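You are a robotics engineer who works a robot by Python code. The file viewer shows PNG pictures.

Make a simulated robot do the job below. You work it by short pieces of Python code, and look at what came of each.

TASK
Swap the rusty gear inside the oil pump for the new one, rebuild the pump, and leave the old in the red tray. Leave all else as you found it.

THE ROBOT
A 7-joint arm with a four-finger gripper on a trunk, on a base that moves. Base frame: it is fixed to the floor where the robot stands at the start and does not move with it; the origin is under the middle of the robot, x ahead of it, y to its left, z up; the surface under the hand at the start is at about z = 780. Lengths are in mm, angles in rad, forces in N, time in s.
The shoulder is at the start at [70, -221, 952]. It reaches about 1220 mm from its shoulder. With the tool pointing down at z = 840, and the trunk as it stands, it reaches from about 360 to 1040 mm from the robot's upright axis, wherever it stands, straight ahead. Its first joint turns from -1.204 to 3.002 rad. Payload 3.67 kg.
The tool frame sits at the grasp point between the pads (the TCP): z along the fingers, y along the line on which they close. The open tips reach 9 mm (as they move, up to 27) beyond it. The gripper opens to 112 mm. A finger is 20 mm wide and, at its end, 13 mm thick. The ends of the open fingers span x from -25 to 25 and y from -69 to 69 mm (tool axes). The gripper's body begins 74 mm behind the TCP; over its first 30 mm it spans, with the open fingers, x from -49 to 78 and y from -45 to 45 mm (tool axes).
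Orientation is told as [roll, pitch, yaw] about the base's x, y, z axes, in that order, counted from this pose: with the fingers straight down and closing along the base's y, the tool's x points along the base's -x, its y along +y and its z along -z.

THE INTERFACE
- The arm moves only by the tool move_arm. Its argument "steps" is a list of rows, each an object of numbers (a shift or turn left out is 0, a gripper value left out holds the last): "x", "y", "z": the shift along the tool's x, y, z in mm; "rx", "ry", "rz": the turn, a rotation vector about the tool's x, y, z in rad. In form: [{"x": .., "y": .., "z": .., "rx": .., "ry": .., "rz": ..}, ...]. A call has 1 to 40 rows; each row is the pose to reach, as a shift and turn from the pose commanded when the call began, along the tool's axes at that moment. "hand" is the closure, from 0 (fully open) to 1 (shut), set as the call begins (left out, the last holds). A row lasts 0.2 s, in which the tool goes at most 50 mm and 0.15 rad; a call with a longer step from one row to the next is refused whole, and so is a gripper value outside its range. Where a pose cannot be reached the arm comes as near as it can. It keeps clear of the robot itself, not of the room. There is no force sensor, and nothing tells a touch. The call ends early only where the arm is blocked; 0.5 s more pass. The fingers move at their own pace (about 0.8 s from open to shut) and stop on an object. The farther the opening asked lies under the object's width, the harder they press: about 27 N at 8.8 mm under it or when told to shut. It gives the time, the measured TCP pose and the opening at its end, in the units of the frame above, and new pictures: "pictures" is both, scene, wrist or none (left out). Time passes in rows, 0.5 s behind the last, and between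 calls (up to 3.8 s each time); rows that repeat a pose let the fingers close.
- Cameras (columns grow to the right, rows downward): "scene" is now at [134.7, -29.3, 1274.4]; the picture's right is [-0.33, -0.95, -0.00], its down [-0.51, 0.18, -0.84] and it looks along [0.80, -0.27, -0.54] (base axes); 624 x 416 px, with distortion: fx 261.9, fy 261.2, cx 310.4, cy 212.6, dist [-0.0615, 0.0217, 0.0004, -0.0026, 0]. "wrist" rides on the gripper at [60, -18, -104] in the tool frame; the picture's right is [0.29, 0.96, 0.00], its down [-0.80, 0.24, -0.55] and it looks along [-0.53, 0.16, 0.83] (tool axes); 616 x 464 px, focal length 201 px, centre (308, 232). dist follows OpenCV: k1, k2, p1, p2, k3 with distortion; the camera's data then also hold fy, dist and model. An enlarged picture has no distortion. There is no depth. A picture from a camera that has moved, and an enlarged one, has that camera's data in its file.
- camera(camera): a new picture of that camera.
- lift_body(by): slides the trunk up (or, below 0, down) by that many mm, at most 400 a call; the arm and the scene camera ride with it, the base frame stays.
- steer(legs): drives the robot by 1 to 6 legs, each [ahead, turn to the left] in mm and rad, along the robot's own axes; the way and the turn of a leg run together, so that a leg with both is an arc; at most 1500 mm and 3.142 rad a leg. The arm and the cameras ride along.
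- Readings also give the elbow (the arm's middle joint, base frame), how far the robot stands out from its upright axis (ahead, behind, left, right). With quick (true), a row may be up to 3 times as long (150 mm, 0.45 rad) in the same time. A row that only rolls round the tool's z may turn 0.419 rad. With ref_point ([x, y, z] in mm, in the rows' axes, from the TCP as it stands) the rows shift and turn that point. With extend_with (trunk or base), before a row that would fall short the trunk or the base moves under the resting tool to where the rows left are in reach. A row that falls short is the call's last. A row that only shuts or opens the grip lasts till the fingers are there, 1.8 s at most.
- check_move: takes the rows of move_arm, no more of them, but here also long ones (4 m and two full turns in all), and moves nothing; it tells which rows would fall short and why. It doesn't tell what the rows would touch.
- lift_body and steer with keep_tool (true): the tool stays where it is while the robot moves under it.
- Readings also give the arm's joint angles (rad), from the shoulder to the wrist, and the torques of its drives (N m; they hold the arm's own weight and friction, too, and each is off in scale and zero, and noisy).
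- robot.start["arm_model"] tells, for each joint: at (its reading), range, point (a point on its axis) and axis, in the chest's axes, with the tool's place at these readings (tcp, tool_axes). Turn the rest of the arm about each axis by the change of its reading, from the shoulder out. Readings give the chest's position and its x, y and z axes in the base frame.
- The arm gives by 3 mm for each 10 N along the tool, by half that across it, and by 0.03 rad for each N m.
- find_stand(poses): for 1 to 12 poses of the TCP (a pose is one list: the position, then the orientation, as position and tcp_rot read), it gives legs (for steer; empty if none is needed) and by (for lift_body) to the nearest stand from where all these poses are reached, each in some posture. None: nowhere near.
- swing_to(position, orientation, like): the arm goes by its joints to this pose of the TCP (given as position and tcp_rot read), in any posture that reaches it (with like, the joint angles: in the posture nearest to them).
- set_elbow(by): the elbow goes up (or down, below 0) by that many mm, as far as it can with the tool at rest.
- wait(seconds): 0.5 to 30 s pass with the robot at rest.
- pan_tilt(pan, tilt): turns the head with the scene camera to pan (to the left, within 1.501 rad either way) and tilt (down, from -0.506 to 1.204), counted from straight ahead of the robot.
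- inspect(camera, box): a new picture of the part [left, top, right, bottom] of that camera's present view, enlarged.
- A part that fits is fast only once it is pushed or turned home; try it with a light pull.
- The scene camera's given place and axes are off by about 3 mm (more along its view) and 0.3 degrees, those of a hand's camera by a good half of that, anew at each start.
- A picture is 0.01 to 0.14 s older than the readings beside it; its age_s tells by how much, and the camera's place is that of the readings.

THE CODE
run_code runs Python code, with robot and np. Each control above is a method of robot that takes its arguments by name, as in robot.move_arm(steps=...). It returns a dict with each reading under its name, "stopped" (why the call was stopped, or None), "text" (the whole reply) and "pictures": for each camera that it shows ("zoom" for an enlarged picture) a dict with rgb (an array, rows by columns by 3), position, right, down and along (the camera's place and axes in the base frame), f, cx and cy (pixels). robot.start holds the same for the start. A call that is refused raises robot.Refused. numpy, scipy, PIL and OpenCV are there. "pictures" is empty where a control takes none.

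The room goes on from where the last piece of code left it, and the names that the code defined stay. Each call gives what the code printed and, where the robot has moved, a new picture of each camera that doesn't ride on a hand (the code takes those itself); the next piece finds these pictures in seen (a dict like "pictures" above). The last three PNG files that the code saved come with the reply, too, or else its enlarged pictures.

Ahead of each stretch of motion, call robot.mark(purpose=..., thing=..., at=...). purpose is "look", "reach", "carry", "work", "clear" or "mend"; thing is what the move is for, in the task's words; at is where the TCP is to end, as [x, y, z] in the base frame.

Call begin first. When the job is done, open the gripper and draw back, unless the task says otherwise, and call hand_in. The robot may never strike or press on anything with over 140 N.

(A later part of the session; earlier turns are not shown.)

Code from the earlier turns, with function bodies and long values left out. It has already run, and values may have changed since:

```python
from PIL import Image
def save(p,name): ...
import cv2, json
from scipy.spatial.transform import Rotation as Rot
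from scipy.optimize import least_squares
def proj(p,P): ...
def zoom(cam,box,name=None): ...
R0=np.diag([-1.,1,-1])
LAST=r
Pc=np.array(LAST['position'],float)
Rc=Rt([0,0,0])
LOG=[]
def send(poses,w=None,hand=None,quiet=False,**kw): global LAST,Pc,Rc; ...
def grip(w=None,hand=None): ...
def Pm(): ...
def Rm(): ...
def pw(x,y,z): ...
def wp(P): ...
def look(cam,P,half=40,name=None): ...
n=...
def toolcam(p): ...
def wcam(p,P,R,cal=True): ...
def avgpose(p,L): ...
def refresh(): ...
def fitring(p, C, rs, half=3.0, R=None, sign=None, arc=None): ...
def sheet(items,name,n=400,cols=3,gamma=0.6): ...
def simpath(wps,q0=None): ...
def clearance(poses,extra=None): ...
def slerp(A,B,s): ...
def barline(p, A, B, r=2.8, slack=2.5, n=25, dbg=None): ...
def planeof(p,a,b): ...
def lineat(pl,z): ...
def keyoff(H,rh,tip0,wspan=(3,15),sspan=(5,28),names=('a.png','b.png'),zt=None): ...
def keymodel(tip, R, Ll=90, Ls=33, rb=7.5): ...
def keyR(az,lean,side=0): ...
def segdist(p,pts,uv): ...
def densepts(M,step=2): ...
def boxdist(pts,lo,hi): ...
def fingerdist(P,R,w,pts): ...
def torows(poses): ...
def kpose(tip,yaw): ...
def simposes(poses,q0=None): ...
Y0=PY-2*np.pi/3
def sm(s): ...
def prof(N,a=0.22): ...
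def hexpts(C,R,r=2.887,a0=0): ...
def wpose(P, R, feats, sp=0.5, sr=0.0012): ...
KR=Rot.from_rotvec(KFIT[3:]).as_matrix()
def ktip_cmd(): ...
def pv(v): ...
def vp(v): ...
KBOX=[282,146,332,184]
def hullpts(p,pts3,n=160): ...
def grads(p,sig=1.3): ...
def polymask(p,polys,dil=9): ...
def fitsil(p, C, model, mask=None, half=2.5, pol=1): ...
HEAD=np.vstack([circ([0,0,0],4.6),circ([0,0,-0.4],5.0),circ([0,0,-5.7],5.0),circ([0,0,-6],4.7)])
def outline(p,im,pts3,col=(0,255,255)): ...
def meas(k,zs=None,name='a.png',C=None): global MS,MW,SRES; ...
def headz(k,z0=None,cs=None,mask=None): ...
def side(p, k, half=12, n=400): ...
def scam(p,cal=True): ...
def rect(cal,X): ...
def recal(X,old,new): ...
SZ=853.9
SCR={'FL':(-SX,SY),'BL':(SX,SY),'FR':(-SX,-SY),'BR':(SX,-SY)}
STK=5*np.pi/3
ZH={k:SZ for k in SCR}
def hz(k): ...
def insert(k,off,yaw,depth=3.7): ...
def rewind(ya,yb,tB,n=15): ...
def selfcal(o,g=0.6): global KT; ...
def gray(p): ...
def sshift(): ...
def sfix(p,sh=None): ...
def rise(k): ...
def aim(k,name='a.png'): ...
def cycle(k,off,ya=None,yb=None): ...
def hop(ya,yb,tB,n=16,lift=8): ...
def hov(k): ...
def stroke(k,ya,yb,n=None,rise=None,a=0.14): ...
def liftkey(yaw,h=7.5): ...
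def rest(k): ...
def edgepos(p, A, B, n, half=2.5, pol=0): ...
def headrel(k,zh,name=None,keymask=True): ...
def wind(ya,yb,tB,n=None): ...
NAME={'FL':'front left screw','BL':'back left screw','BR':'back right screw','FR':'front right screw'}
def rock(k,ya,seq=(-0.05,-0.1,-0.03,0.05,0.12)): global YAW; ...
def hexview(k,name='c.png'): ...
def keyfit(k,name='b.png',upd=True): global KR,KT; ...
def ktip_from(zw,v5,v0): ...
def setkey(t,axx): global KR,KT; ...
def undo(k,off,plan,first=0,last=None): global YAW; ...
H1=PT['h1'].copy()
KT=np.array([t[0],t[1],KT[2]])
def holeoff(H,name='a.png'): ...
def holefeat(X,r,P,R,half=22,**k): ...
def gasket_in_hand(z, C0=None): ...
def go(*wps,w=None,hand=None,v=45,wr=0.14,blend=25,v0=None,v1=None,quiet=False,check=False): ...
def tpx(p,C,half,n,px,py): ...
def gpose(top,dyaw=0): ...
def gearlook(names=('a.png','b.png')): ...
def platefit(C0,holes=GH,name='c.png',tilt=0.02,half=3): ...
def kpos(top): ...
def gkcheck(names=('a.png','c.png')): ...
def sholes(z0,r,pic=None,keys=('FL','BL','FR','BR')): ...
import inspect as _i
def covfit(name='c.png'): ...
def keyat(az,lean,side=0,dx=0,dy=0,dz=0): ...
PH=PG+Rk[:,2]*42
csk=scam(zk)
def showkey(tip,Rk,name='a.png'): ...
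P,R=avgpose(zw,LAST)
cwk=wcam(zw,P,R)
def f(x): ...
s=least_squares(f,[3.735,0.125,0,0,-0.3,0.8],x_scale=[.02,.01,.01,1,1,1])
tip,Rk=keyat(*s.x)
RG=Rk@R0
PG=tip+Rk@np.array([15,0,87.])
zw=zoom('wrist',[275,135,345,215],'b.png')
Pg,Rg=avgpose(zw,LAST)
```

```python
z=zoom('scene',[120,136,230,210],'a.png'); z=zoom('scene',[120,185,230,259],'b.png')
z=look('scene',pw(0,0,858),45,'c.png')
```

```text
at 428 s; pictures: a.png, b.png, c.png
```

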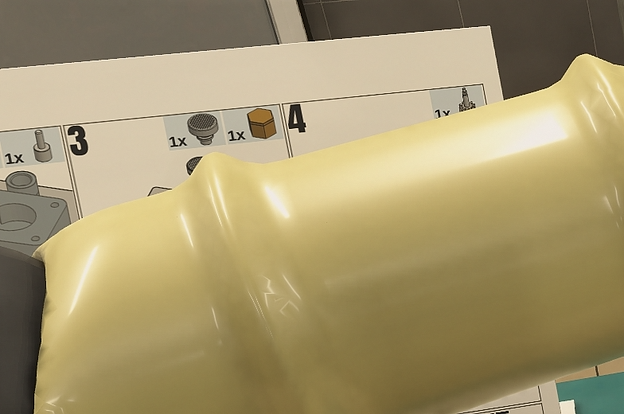

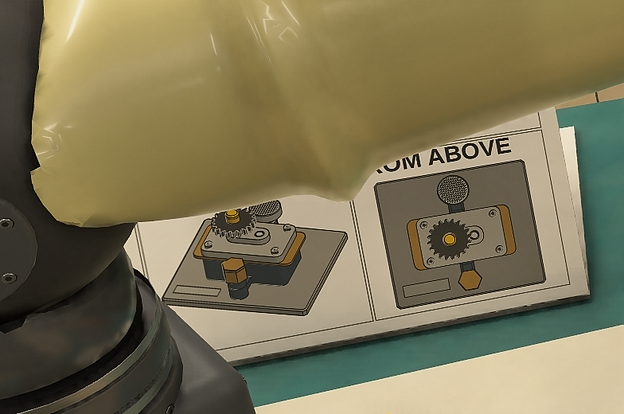

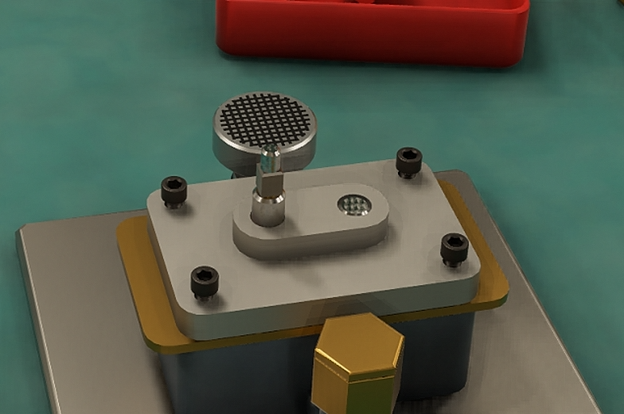

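```python
for k in SCR: ZH[k]=SZ+4.1
items=[]; HS={}
for k in ['FL','BL','FR','BR']:
    z=look('scene',pw(*SCR[k],ZH[k]),14); cs=scam(z); X,q=fitsil(cs,pw(*SCR[k],ZH[k]),HEAD,None,half=2.5); HS[k]=(cs,X)
    items.append((cs,X,6,[],dict(gain=2.2)))
sheet(items,'a.png',n=400,cols=2,gamma=0.7)
print(KT,KR,Y0,STK)
```

```text
[11.29  0.07 90.07] [[ 1.   -0.02 -0.04]
 [ 0.02  1.   -0.  ]
 [ 0.04 -0.    1.  ]] -2.222895102393195 5.235987755982989
at 428 s; pictures: a.png
```

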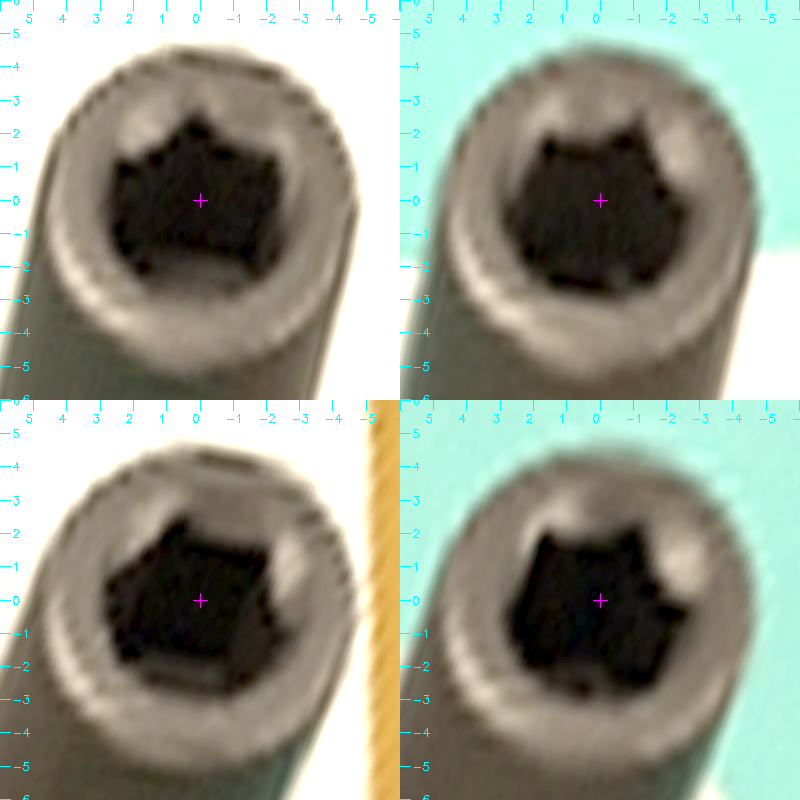

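```python
am=robot.start['arm_model']; print(am if isinstance(am,str) else [ (j['range']) for j in (am['joints'] if 'joints' in am else am)])
n=0
for r in LOG:
    if 'position' in r and r['gripper_width']<6 and r['position'][1]<-150 and 930<r['position'][2]<960:
        n+=1
        if n%7==0: print(r['t'],r['position'],r['tcp_rot'],r['joint angles'],r['joint torques'][-1],r["joints allow a turn about the tool's z of"])
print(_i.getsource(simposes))
```

```text
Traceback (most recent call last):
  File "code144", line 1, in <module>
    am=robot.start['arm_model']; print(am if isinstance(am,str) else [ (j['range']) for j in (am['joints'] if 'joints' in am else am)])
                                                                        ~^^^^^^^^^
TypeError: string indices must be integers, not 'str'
at 428 s; pictures: none, as the robot has not moved
```

```python
print({k:(v if k=='range' else '') for k,v in am.items()})
n=0
for r in LOG:
    if 'position' in r and r['gripper_width']<6 and r['position'][1]<-150 and 930<r['position'][2]<960:
        n+=1
        if n%5==0: print(r['t'],r['position'],r['tcp_rot'],r['joint angles'],r['joint torques'][-1],r["joints allow a turn about the tool's z of"])
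```

```text
{'at': '', 'range': [[-1.15192, 2.96706], [-0.40143, 2.56563], [-2.56563, 2.56563], [0.03491, 2.51327], [-2.86234, 2.86234], [-2.00713, 2.00713], [-3.00197, 3.00197]], 'point': '', 'axis': '', 'slides': '', 'tcp': '', 'tool_axes': ''}
65.7 [776.7, -217.0, 940.8] [0.0, 0.008, -1.851] [2.902, 0.424, 0.298, 2.136, -0.572, -0.962, 2.419] -0.02 [0.873, -5.934]
84.8 [766.7, -202.7, 941.9] [-0.005, 0.009, 3.034] [2.323, 0.935, 1.161, 2.161, -1.105, -1.517, -1.913] 0.07 [5.585, -1.047]
100.6 [771.6, -215.2, 941.7] [-0.001, 0.01, -2.199] [2.936, 0.353, 0.246, 2.147, -0.485, -0.923, 2.69] 0.08 [0.349, -6.283]
120.5 [771.7, -213.1, 949.2] [-0.002, 0.008, -2.201] [2.941, 0.358, 0.255, 2.14, -0.485, -0.939, 2.697] -0.03 [0.349, -6.283]
139.0 [818.0, -208.7, 942.3] [-0.005, 0.012, 3.033] [2.285, 0.897, 1.15, 2.047, -1.131, -1.517, -1.988] -0.03 [6.283, -1.047]
154.6 [824.3, -221.6, 943.1] [-0.003, 0.009, -2.201] [2.848, 0.356, 0.262, 2.028, -0.496, -0.958, 2.667] 0.02 [1.047, -6.283]
174.3 [824.1, -221.7, 950.3] [0.001, 0.011, -2.202] [2.852, 0.37, 0.276, 2.021, -0.51, -0.979, 2.679] 0.03 [1.047, -6.283]
187.6 [831.0, -223.3, 945.5] [-0.002, 0.011, -1.653] [2.787, 0.492, 0.386, 2.007, -0.66, -1.054, 2.26] 0.03 [1.571, -5.76]
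201.1 [807.3, -299.4, 942.1] [-0.002, 0.001, 3.029] [2.396, 1.042, 1.021, 2.054, -1.143, -1.56, -2.128] 0.02 [6.283, -0.873]
217.1 [812.0, -311.7, 941.7] [0.002, 0.005, -2.2] [2.894, 0.545, 0.208, 2.04, -0.677, -1.045, 2.67] 0.0 [1.396, -6.109]
238.4 [808.4, -309.1, 948.7] [-0.002, 0.005, -2.501] [2.925, 0.443, 0.127, 2.039, -0.55, -0.997, 2.857] -0.06 [1.047, -6.283]
244.7 [808.5, -308.0, 943.5] [0.001, 0.029, -2.573] [2.939, 0.204, -0.051, 2.058, -0.23, -0.853, 2.628] 0.07 [1.047, -6.283]
263.7 [755.1, -292.3, 940.9] [0.0, 0.034, 3.038] [2.398, 1.117, 1.094, 2.187, -1.164, -1.595, -2.044] -0.04 [5.236, -0.873]
279.7 [760.5, -306.7, 942.1] [-0.004, 0.034, -2.23] [2.929, 0.784, 0.344, 2.161, -0.869, -1.173, 2.911] -0.07 [0.0, -6.109]
300.7 [769.9, -310.2, 948.9] [-0.001, 0.046, -1.381] [2.749, 0.97, 0.614, 2.115, -0.988, -1.382, 2.173] -0.01 [1.047, -5.236]
at 428 s; pictures: none, as the robot has not moved
```

```python
KT=np.array([14.0,0,88.5]); KR=Rot.from_rotvec([0,0,0.0186]).as_matrix()
YAW=Y0+STK+0.02
robot.mark(purpose='carry',thing='hex key',at=list(kpose(hov('FL'),YAW)[0]))
tB=pw(SCR['FL'][0]-0.6,SCR['FL'][1]-0.2,ZH['FL']+8)
go(PG+Rk[:,2]*45,kpose([760,0,885],YAW+0.25),kpose(tB+[0,0,20],YAW),kpose(tB,YAW),v=42,wr=0.14,blend=22,v0=6,v1=5)
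zw=zoom('wrist',KBOX,'b.png'); zs=look('scene',tB+[0,0,12],26,'a.png')
```

```text
t 430.8 P [ 767.4 -202.2  951.8] rot [0.003, 0.0, 3.054] w 5.3 | err [ 1.53 -0.42 -2.7 ] [-2.99  0.27  2.31] | stop None
   q [2.073, 0.967, 1.477, 2.143, -1.159, -1.688, -1.869] tau [32.85, -9.79, 16.54, -7.79, 0.04, 0.15, -0.02]
at 431 s; pictures: scene, b.png, a.png
```

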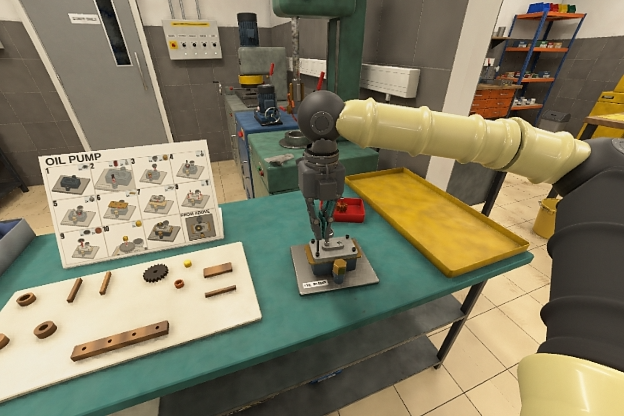

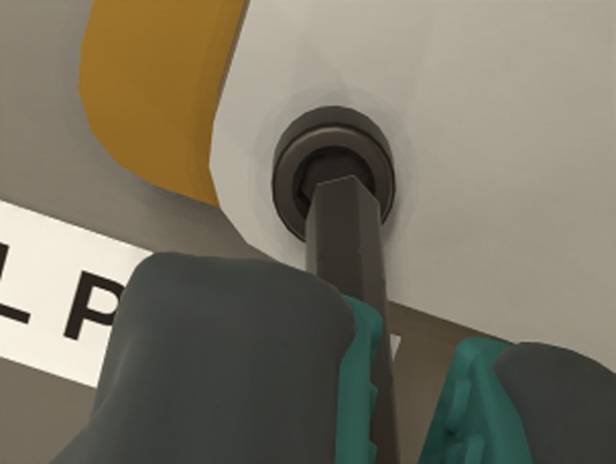

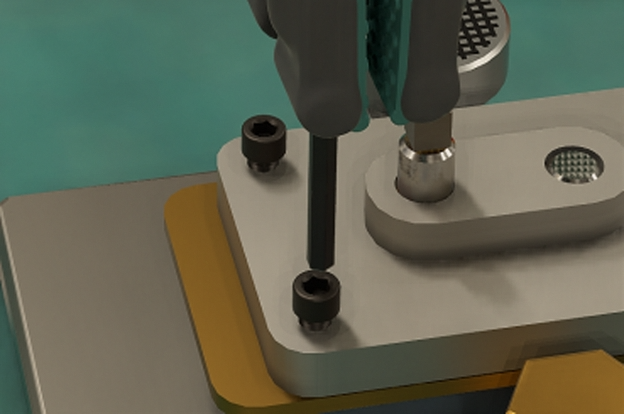

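```python
zs=look('scene',tB+[0,0,0],12); cs=sfix(zs)
P,R=avgpose(zw,LAST); cw=wcam(zw,P,R)
ims=[]
for kz in (87,88.5,90):
    KT[2]=kz; t=ktip_from(zw,(317,183),(354,175)); tipw=P+R@t; print(kz,t,wp(tipw))
    A=(255*np.clip(zs['rgb']/255.*1.5,0,1)**0.6).astype(np.uint8); H=hexpts(tipw,R@KR); outline(cs,A,np.vstack([H,H-R[:,2]*30]),(0,255,0)); outline(cs,A,pw(*SCR['FL'],ZH['FL'])+HEAD); ims.append(A[:,150:480])
Image.fromarray(np.hstack(ims)).save('a.png')
z=zoom('scene',[130,135,230,202],'c.png'); z=zoom('scene',[50,150,150,217],'b.png')
```

```text
87 [13.54 -0.31 87.  ] [-25.13  45.66 865.57]
88.5 [13.18 -0.19 88.5 ] [-25.49  45.52 864.07]
90 [12.82 -0.07 90.  ] [-25.84  45.39 862.57]
at 431 s; pictures: a.png, c.png, b.png
```

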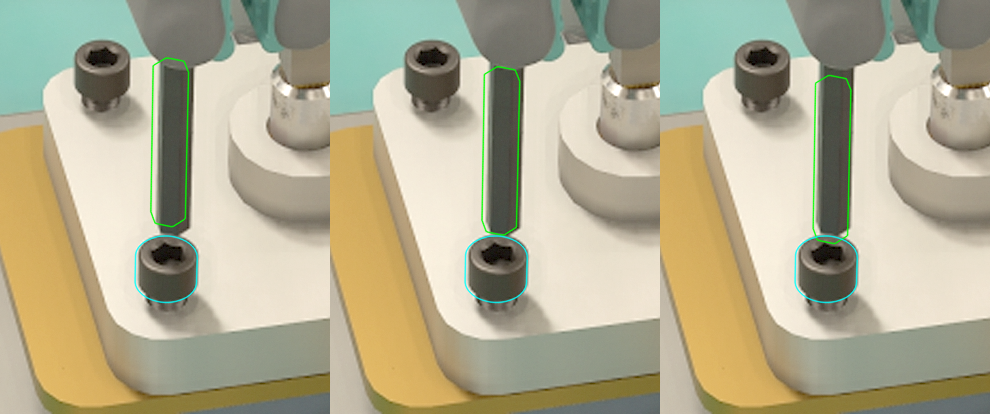

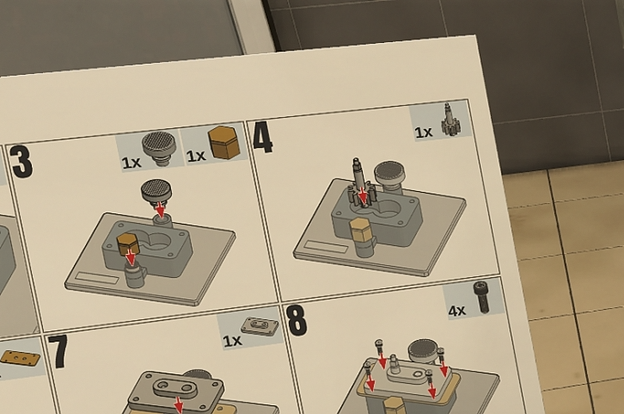

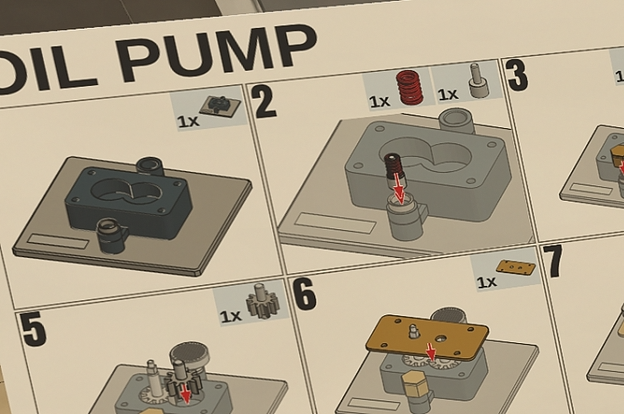

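```python
KT[2]=88.5; t=ktip_from(zw,(317,183),(354,175)); setkey(t,-0.008)
tc=toolcam(zw); ims=[]
for axx in(-0.03,0,0.03):
    Rr=Rot.from_rotvec([0,axx,0.0186]).as_matrix(); A=(255*np.clip(zw['rgb']/255.*1.5,0,1)**0.6).astype(np.uint8)
    for v in hexpts(KT,Rr)[[4,5,0,1]]:
        cv2.polylines(A,[np.round(proj(tc,np.array([v,v-Rr[:,2]*75]))*16).astype(np.int32)],False,(0,255,0),1,cv2.LINE_AA,4)
    ims.append(cv2.resize(A[90:464,250:450],None,fx=2,fy=2,interpolation=cv2.INTER_CUBIC))
Image.fromarray(np.hstack(ims)).save('b.png')
hexview('FL'); off=aim('FL')
```

```text
FL tip-socket (pump frame) [ 0.07 -0.6   6.07] scene y resid -0.12 cmd tip [-27.43  45.96 866.  ] scene head [-25.75  46.07 858.  ] q 0.162 0.225
at 431 s; pictures: b.png, c.png, a.png
```

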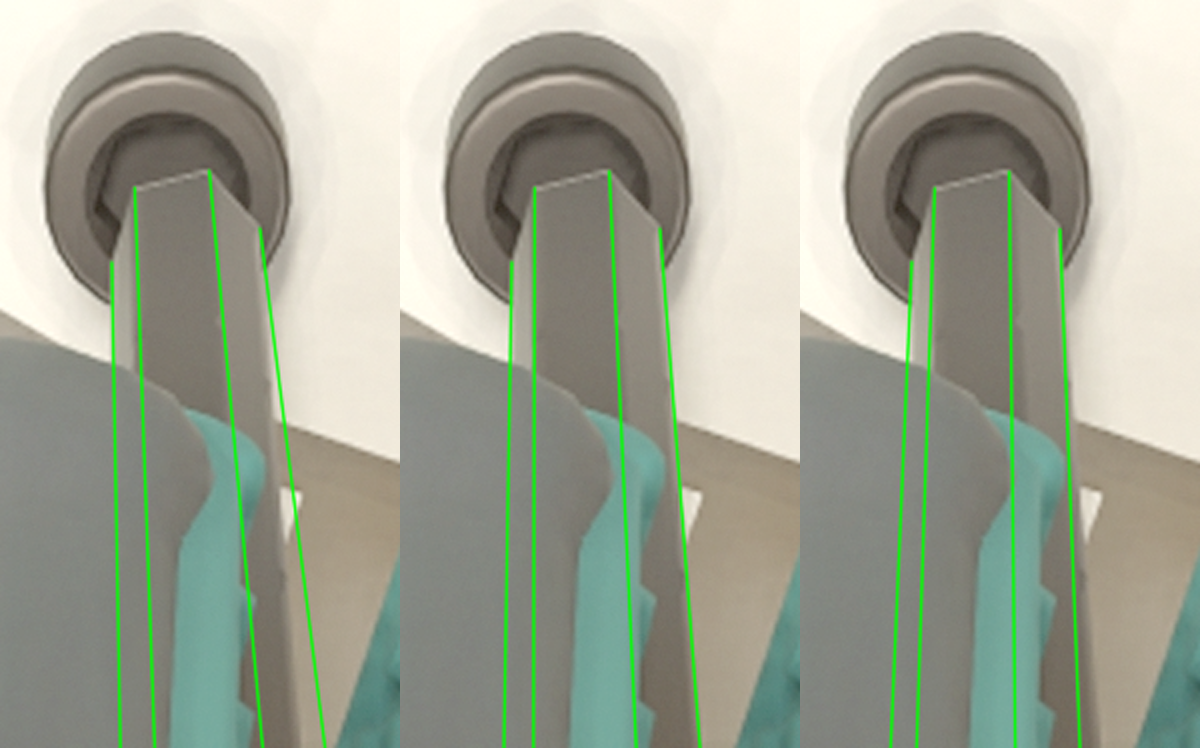

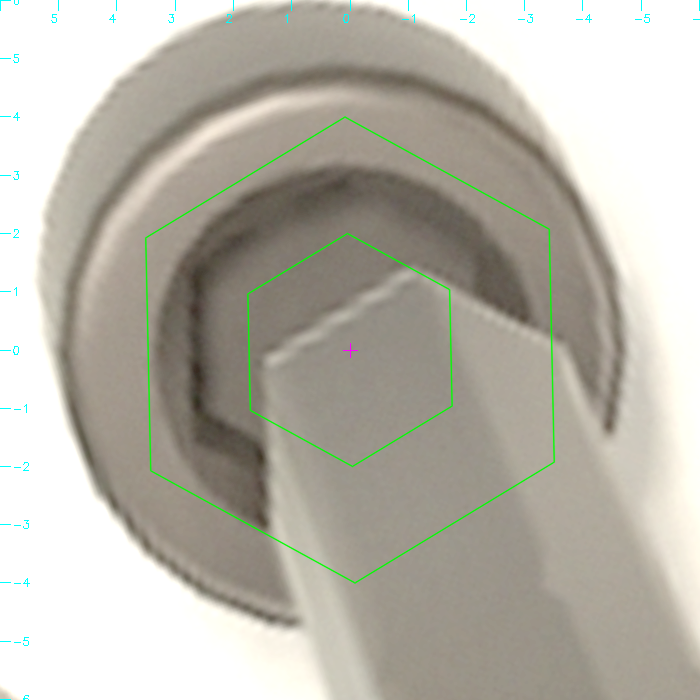

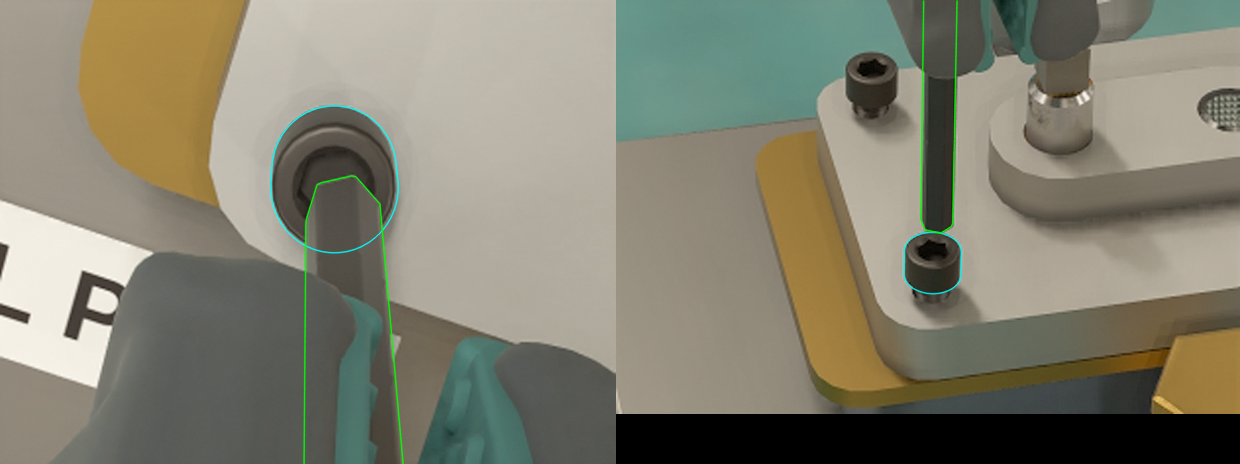

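```python
t_before=ktip_cmd(); setkey(t,0.0)
k='FL'; YAW=Y0+STK+0.005
robot.mark(purpose='work',thing=NAME[k],at=list(kpose(pw(*SCR[k],SZ),Y0)[0]))
o=insert(k,off,YAW); print(o)
if o[2]<-2.0:
    selfcal(o,0.25); stroke(k,YAW,Y0,n=28,a=0.2); print('rise',rise(k)); ZH[k]-=(YAW-Y0)/2/np.pi; YAW=Y0; meas(k,ZH[k],'a.png')
```

```text
FL tip-socket (pump frame) [-0.12  0.33 -3.06] scene y resid -0.11 cmd tip [-27.32  46.62 856.23] scene head [-25.69  46.06 858.  ] q 0.152 0.199
[-0.08  0.34 -3.06]
t 439.2 P [ 773.1 -213.9  942.4] rot [-0.003, 0.0, -2.204] w 5.3 | err [ 0.7  -0.22 -1.49] [1.78 2.42 0.3 ] | stop None
   q [2.796, 0.639, 0.515, 2.14, -0.805, -1.136, 3.009] tau [28.06, -14.0, 12.76, -12.03, -0.25, -0.25, -0.05]
rise 3.2399761418793105
FL tip-socket (pump frame) [ 0.46  0.42 -3.01] scene y resid -0.72 cmd tip [-26.3   45.9  855.39] scene head [-25.93  45.93 857.17] q 0.139 0.196
at 439 s; pictures: scene, b.png, a.png
```

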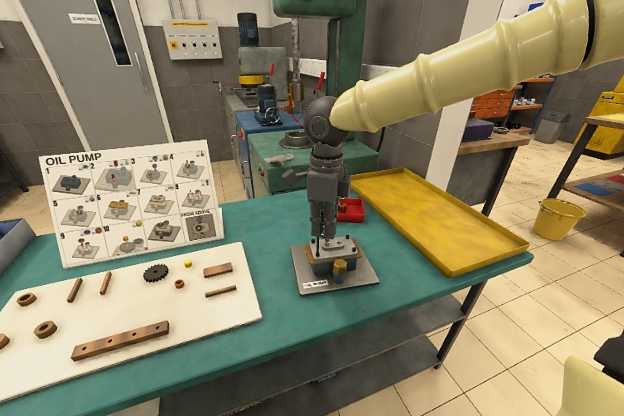

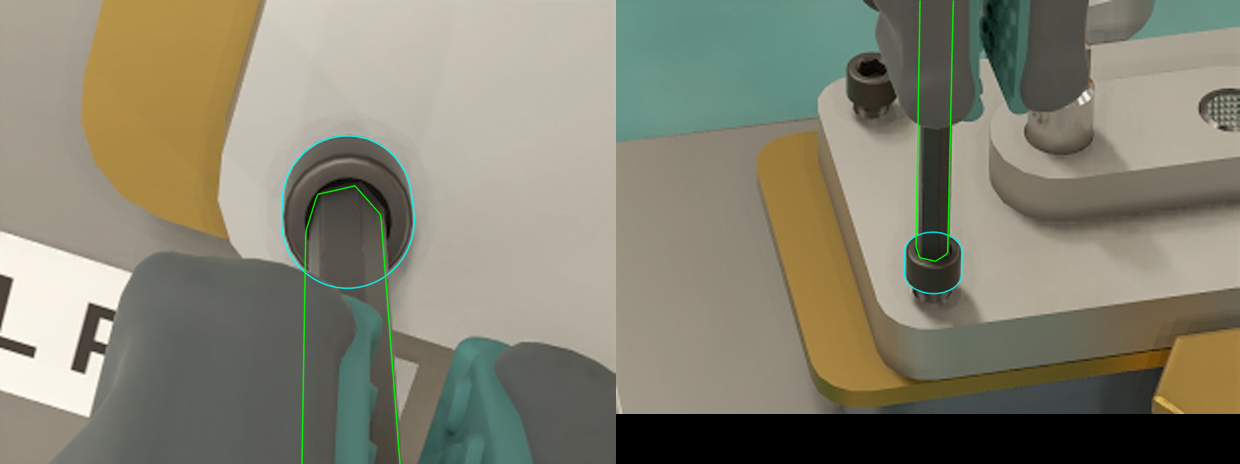

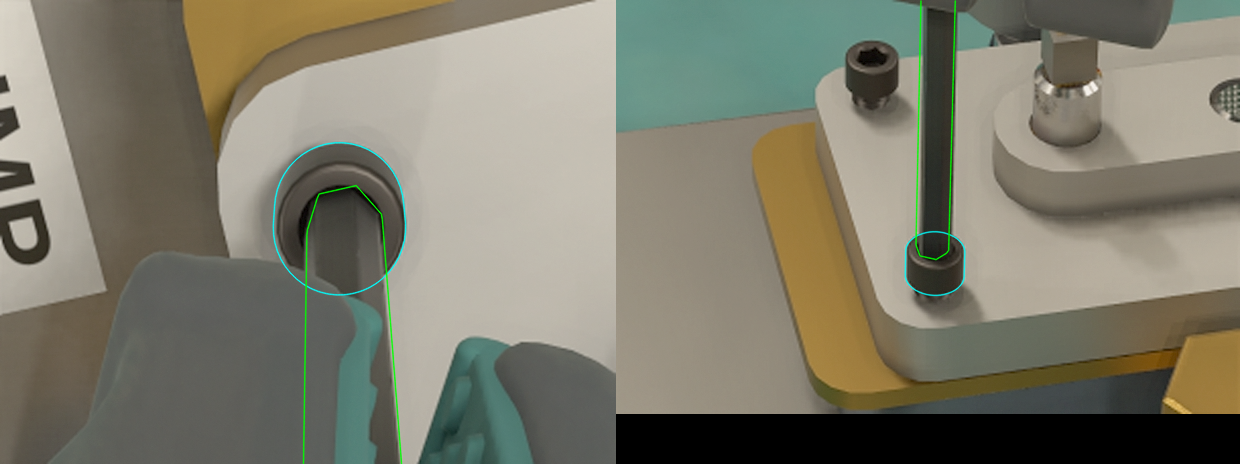

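```python
RIS={k:[] for k in SCR}; RIS['FL'].append(3.24)
def runin(k,plan,off=None):
    # plan: (start, end) yaws relative to Y0; starts with a rewind unless off is given
    global YAW
    for i,(a,b) in enumerate(plan):
        ya,yb=Y0+a,Y0+b
        if off is None or i>0:
            rewind(YAW,ya,hov(k),n=15 if ya-YAW<5.5 else 17); YAW=ya; off=aim(k)
        o=insert(k,off,ya); YAW=ya
        if o[2]>-2.0: print('NOT IN, stroke',i); return False
        selfcal(o,0.25); stroke(k,ya,yb); YAW=yb
        ZH[k]-=(ya-yb-0.03)/2/np.pi; r=rise(k); RIS[k].append(round(r,2)); print('>>>',k,i,'rise %.2f expected %.2f'%(r,ZH[k]-SZ))
        if LAST['stopped'] or abs(r-(ZH[k]-SZ))>0.35 or LAST['gripper_width']>6: return False
    return True
ZH['FL']=SZ+3.26
ok=runin('FL',[(STK+0.04,0.15),(STK+0.18,0.15),(STK+0.18,0.15)]); print(ok,RIS)
```

```text
t 443.0 P [ 766.7 -201.5  947.9] rot [0.001, -0.003, 3.072] w 5.3 | err [ 0.06  0.72 -0.56] [-0.79  3.06  0.31] | stop None
   q [2.189, 0.956, 1.33, 2.147, -1.131, -1.614, -1.915] tau [32.64, -11.91, 16.98, -7.08, -0.15, 0.18, 0.06]
FL tip-socket (pump frame) [0.47 0.01 2.36] scene y resid -0.18 cmd tip [-26.6   45.8  859.96] scene head [-25.9   46.13 857.16] q 0.170 0.195
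FL tip-socket (pump frame) [-0.19  0.05 -2.95] scene y resid 0.10 cmd tip [-26.82  45.89 853.9 ] scene head [-25.94  46.13 857.16] q 0.157 0.194
t 449.7 P [ 775.9 -215.8  941.9] rot [-0.002, -0.005, -2.054] w 5.3 | err [ 1.85 -1.05  0.32] [-3.5   4.09  0.29] | stop None
   q [2.756, 0.682, 0.571, 2.136, -0.853, -1.178, 2.902] tau [26.81, -14.58, 12.63, -11.28, -0.26, 0.3, -0.05]
>>> FL 0 rise 2.39 expected 2.45
t 453.6 P [ 766.3 -204.5  946.1] rot [0.002, 0.002, -3.075] w 5.3 | err [-0.3  -0.44 -1.55] [-1.86 -2.13 -3.51] | stop None
   q [2.162, 0.965, 1.361, 2.15, -1.143, -1.628, -2.049] tau [31.39, -10.71, 16.51, -7.93, -0.19, 0.02, 0.1]
FL tip-socket (pump frame) [-0.22  0.1   2.05] scene y resid -0.02 cmd tip [-26.6   45.8  859.15] scene head [-26.01  45.96 856.35] q 0.154 0.199
FL tip-socket (pump frame) [ 0.38  0.09 -2.04] scene y resid -0.14 cmd tip [-26.36  45.72 853.4 ] scene head [-25.92  46.13 856.35] q 0.156 0.194
t 460.5 P [ 775.  -214.2  941. ] rot [0.002, 0.001, -2.051] w 5.3 | err [ 0.91  0.47 -0.06] [-0.04 -2.24  3.29] | stop None
   q [2.74, 0.705, 0.595, 2.138, -0.873, -1.196, 2.918] tau [27.37, -14.74, 13.13, -11.27, -0.25, 0.14, -0.08]
>>> FL 1 rise 1.57 expected 1.62
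t 464.4 P [ 766.7 -205.6  946.5] rot [0.001, 0.0, -3.071] w 5.3 | err [ 0.   -1.55 -0.32] [-1.   -0.07  0.49] | stop None
   q [2.154, 0.967, 1.368, 2.15, -1.145, -1.632, -2.051] tau [33.46, -11.56, 16.65, -7.37, -0.11, 0.01, 0.04]
FL tip-socket (pump frame) [ 0.13 -1.01  2.25] scene y resid -0.18 cmd tip [-26.6   45.8  858.32] scene head [-25.88  46.64 855.52] q 0.171 0.202
FL tip-socket (pump frame) [ 0.23  0.24 -2.96] scene y resid -0.26 cmd tip [-26.54  46.92 852.37] scene head [-25.99  46.1  855.52] q 0.155 0.203
t 471.2 P [ 775.1 -214.3  939.4] rot [-0.003, 0.004, -2.053] w 5.3 | err [ 1.02  0.28 -0.63] [4.94 0.8  1.3 ] | stop None
   q [2.724, 0.724, 0.618, 2.14, -0.888, -1.21, 2.932] tau [27.57, -14.91, 13.22, -11.0, -0.19, -0.11, -0.09]
>>> FL 2 rise 0.63 expected 0.78
True {'FL': [3.24, np.float64(2.39), np.float64(1.57), np.float64(0.63)], 'BL': [], 'FR': [], 'BR': []}
at 471 s; pictures: scene, a.png, b.png
```

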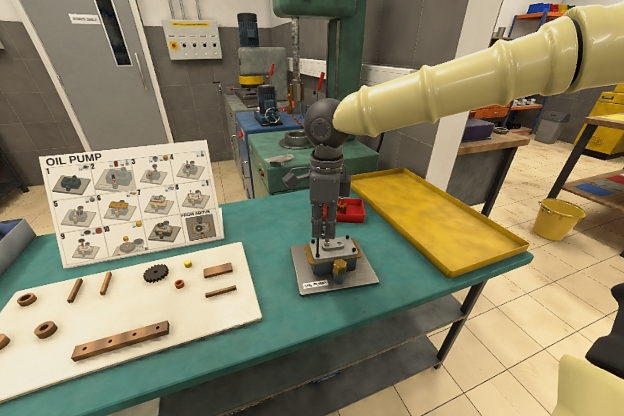

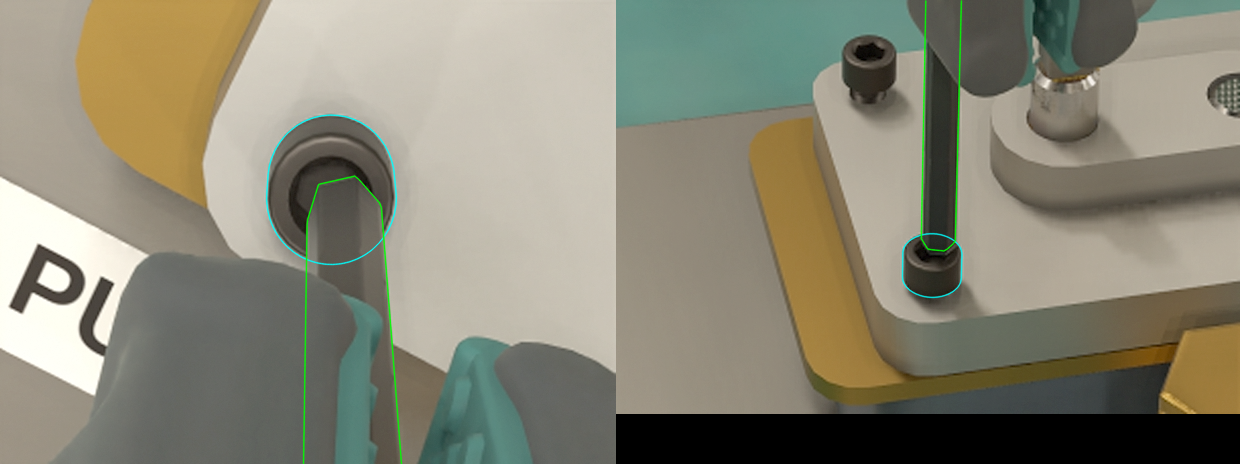

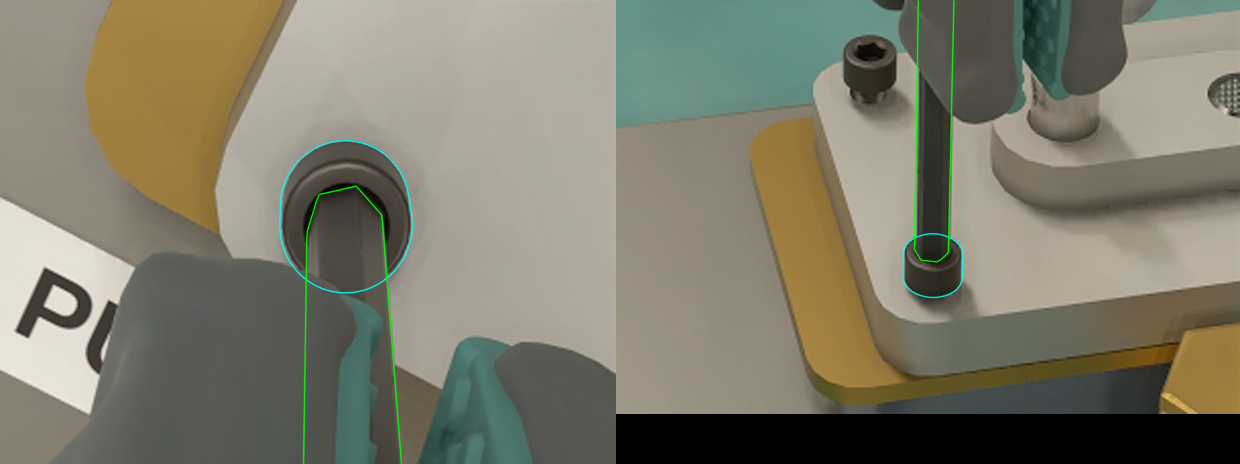

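```python
def feel(): 
    e=Rot.from_matrix(Rm()@Rc.T).as_rotvec()[2]; return LAST['joint torques'][6],e,LAST['gripper_width']
def nudge(k,d):
    global YAW
    t=ktip_cmd(); n=max(1,int(np.ceil(abs(d)/0.125))); send([kpose(t,YAW+d*(i+1)/n) for i in range(n)],quiet=True); YAW+=d
    tq,e,w=feel(); print('  yaw-Y0 %.3f tau7 %.2f yaw err %.4f w %.1f'%(YAW-Y0,tq,e,w),'perr',Pm()-Pc); return tq,e,w
ZH['FL']=SZ+0.70
ok=runin('FL',[(STK+0.18,1.047+0.2)]); print(ok,feel())
if ok:
    for i in range(4):
        tq,e,w=nudge('FL',-0.12)
        if abs(tq)>0.25 or w>5.9 or e>0.01: break
    print(rise('FL')); zoom('wrist',KBOX,'c.png')
```

```text
t 475.0 P [ 767.4 -204.5  945.1] rot [-0.004, 0.002, -3.075] w 5.3 | err [ 0.64 -0.5  -0.8 ] [ 4.13 -1.72 -3.5 ] | stop None
   q [2.135, 0.97, 1.386, 2.152, -1.154, -1.634, -2.04] tau [32.85, -12.05, 17.27, -7.08, -0.04, -0.01, 0.02]
FL tip-socket (pump frame) [ 0.56 -0.19  2.2 ] scene y resid -0.18 cmd tip [-26.6  45.8 857.4] scene head [-25.87  46.22 854.6 ] q 0.176 0.220
FL tip-socket (pump frame) [ 0.05  0.11 -3.36] scene y resid -0.05 cmd tip [-26.96  46.1  851.5 ] scene head [-25.82  46.18 854.6 ] q 0.155 0.220
t 480.7 P [ 787.9 -214.6  939.2] rot [-0.003, 0.004, -0.961] w 5.3 | err [ 0.23 -0.95 -0.14] [ 1.55  4.75 -3.7 ] | stop None
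   q [2.553, 0.829, 0.831, 2.108, -1.002, -1.349, 1.932] tau [29.78, -16.36, 15.61, -9.43, -0.02, 0.67, -0.01]
>>> FL 0 rise 0.04 expected 0.04
True (-0.01, np.float64(-0.0036988898882759783), 5.3)
  yaw-Y0 1.127 tau7 -0.04 yaw err 0.0023 w 5.3 perr [ 0.46 -0.62  0.66]
  yaw-Y0 1.007 tau7 0.01 yaw err 0.0013 w 5.3 perr [ 0.69  0.84 -0.44]
  yaw-Y0 0.887 tau7 0.10 yaw err 0.0013 w 5.3 perr [-0.02  0.02 -0.54]
  yaw-Y0 0.767 tau7 0.18 yaw err 0.0033 w 5.3 perr [-0.49 -0.67 -0.34]
0.03555569501520495
at 483 s; pictures: scene, a.png, b.png, c.png
```

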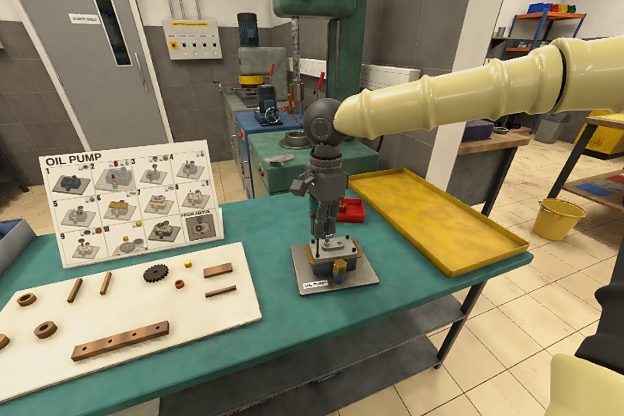

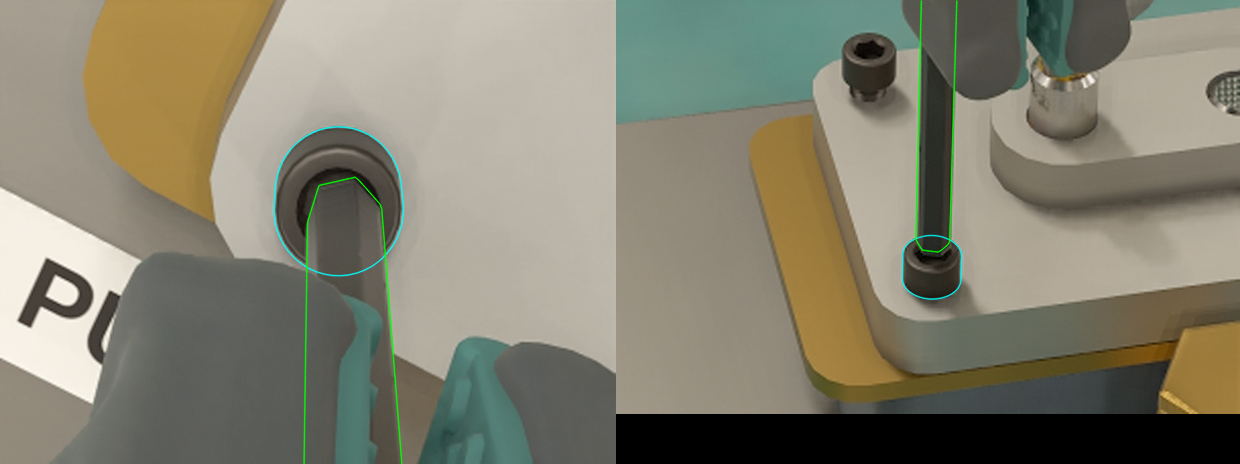

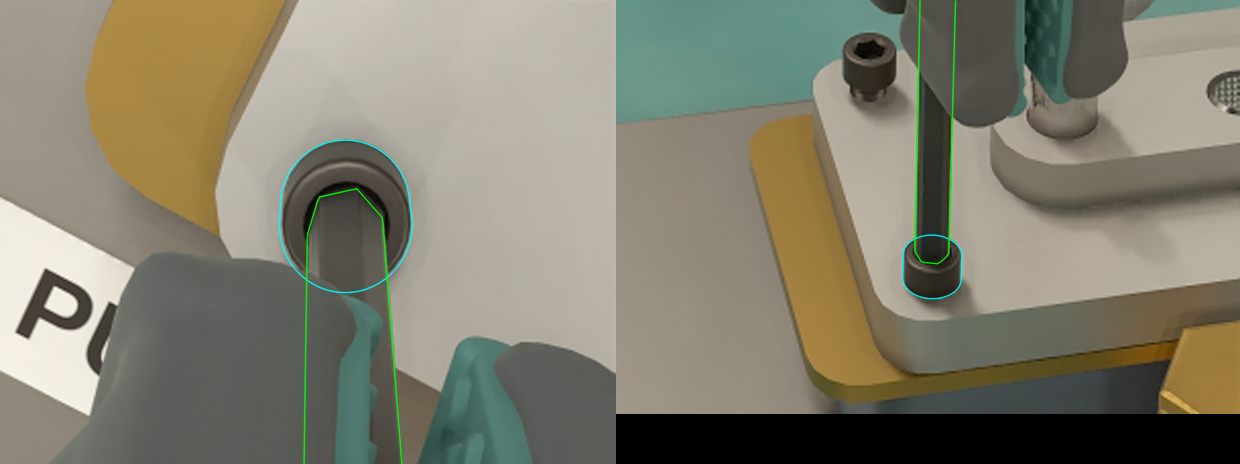

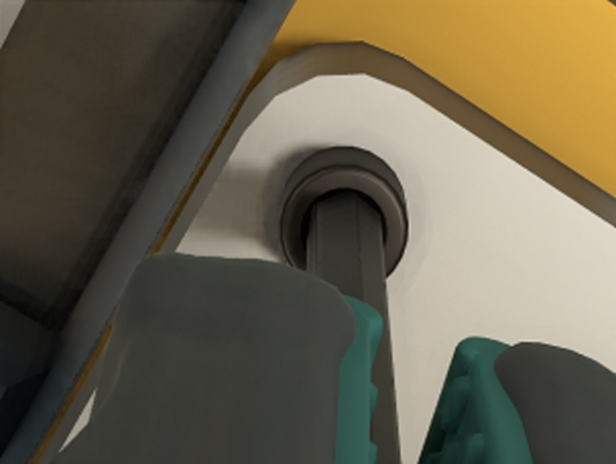

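```python
for i in range(4):
    tq,e,w=nudge('FL',-0.1)
    if abs(tq)>0.42 or w>5.7 or e>0.016: break
print(rise('FL')); zoom('wrist',KBOX,'c.png'); zoom('wrist',[260,160,350,260],'b.png')
```

```text
yaw-Y0 0.667 tau7 0.22 yaw err 0.0013 w 5.3 perr [0.31 1.14 0.16]
  yaw-Y0 0.567 tau7 0.24 yaw err 0.0043 w 5.3 perr [0.72 0.82 0.06]
  yaw-Y0 0.467 tau7 0.26 yaw err 0.0103 w 5.3 perr [ 0.62  0.57 -0.24]
  yaw-Y0 0.367 tau7 0.36 yaw err 0.0033 w 5.3 perr [ 0.5  -1.31 -1.04]
0.0316756281850985
at 485 s; pictures: scene, c.png, b.png
```

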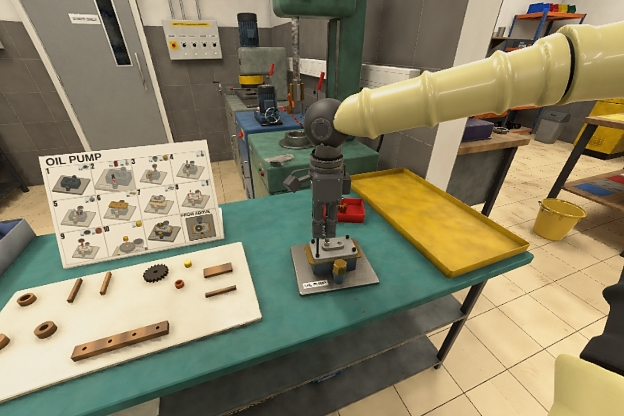

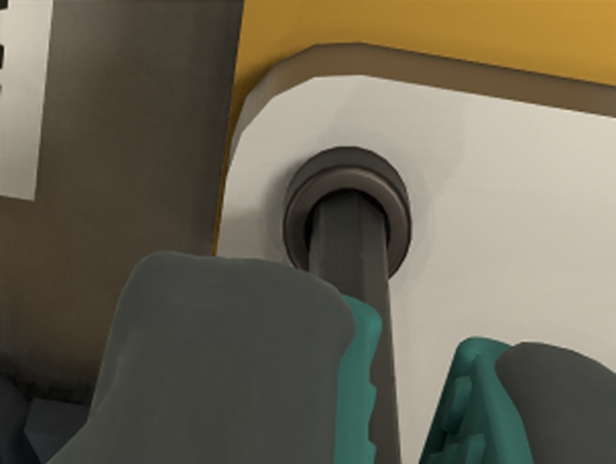

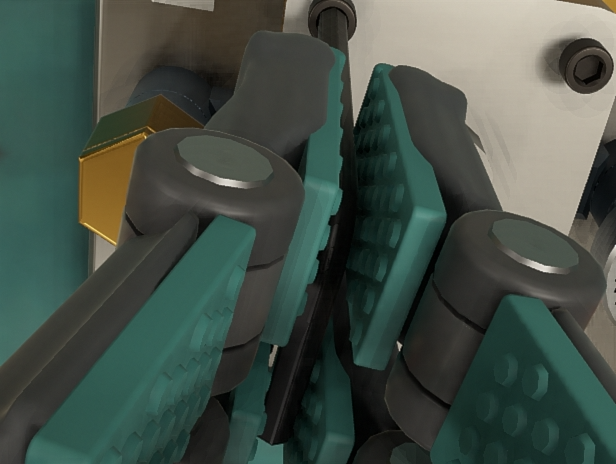

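```python
z=zoom('wrist',[260,160,370,270],'b.png'); tc=toolcam(z); A=(255*np.clip(z['rgb']/255.*1.3,0,1)**0.6).astype(np.uint8)
for tw,col in((0,(0,255,0)),(-0.2,(255,255,0)),(0.2,(255,0,255))):
    Rk_=Rot.from_euler('z',tw).as_matrix()@KR@R0
    cv2.polylines(A,[np.round(proj(tc,keymodel(KT,Rk_))*16).astype(np.int32)],False,col,1,cv2.LINE_AA,4)
Image.fromarray(A).resize((A.shape[1]*2,A.shape[0]*2),Image.BICUBIC).save('a.png')
zs=look('scene',Pm()+[0,0,-25],40,'c.png')
```

```text
at 485 s; pictures: b.png, a.png, c.png
```

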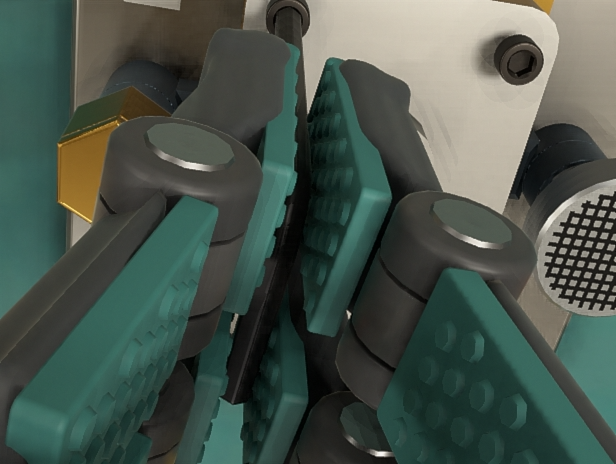

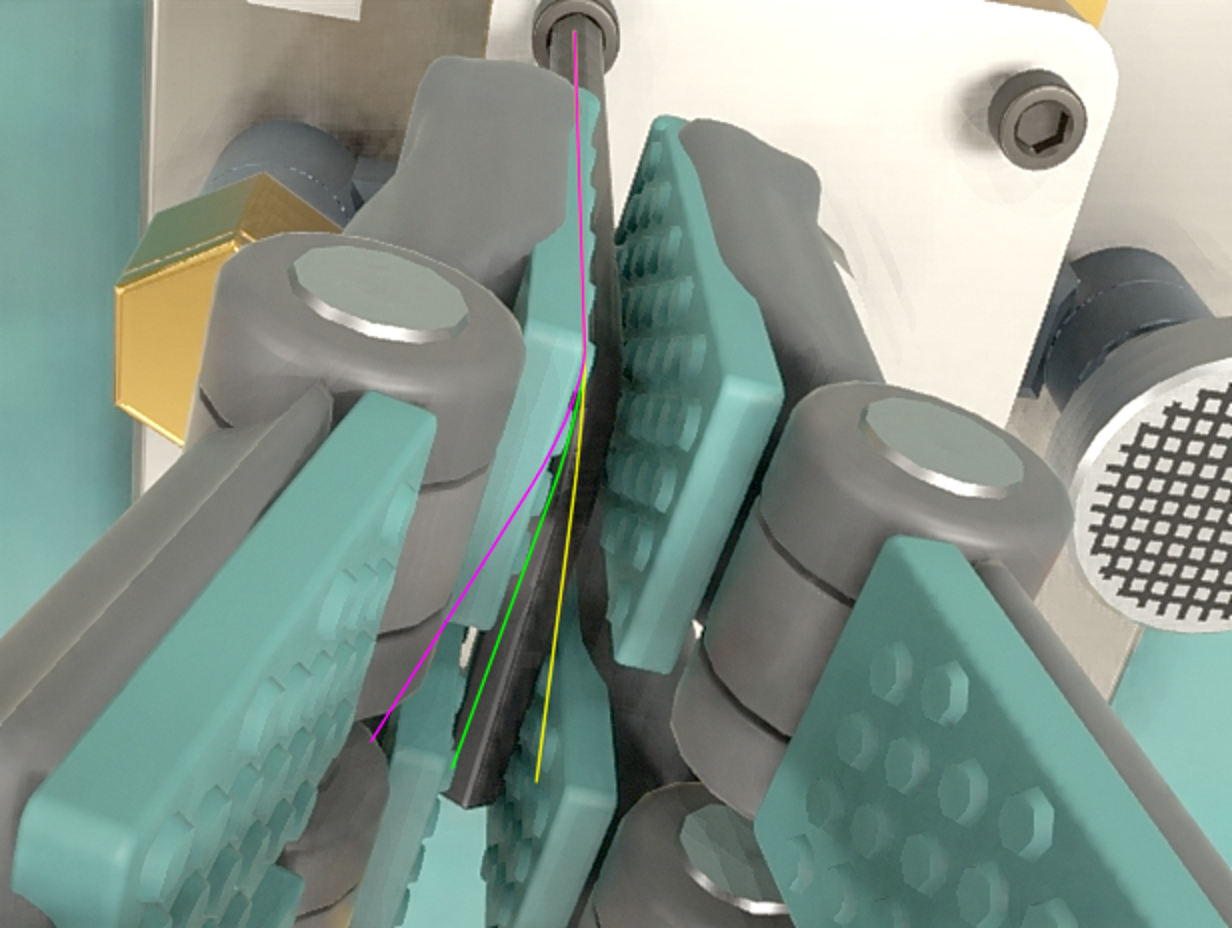

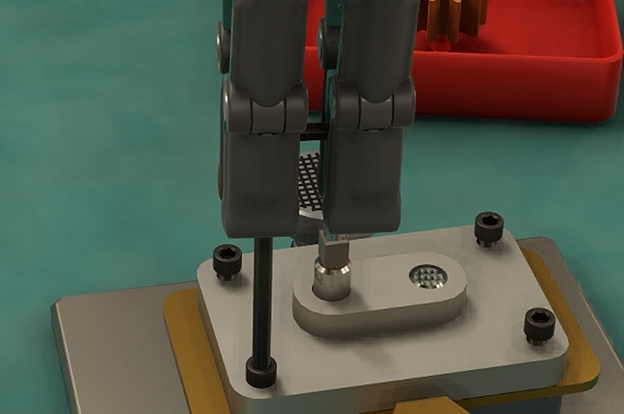

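```python
for i in range(3):
    tq,e,w=nudge('FL',-0.11)
    if abs(tq)>0.55 or w>5.7 or e>0.02: break
def twistview(name='a.png'):
    z=zoom('wrist',[260,160,370,270]); tc=toolcam(z); A=(255*np.clip(z['rgb']/255.*1.3,0,1)**0.6).astype(np.uint8)
    for tw,col in((0,(0,255,0)),(-0.2,(255,255,0))):
        Rk_=Rot.from_euler('z',tw).as_matrix()@KR@R0
        cv2.polylines(A,[np.round(proj(tc,keymodel(KT,Rk_))*16).astype(np.int32)],False,col,1,cv2.LINE_AA,4)
    Image.fromarray(A).resize((A.shape[1]*2,A.shape[0]*2),Image.BICUBIC).save(name)
twistview(); print(rise('FL'))
```

```text
yaw-Y0 0.257 tau7 0.37 yaw err 0.0093 w 5.3 perr [1.06 1.34 0.96]
  yaw-Y0 0.147 tau7 0.41 yaw err 0.0083 w 5.3 perr [-0.03 -0.36 -0.14]
  yaw-Y0 0.037 tau7 0.51 yaw err 0.0113 w 5.5 perr [0.1  0.4  0.16]
-0.10329700235513428
at 487 s; pictures: scene, a.png
```

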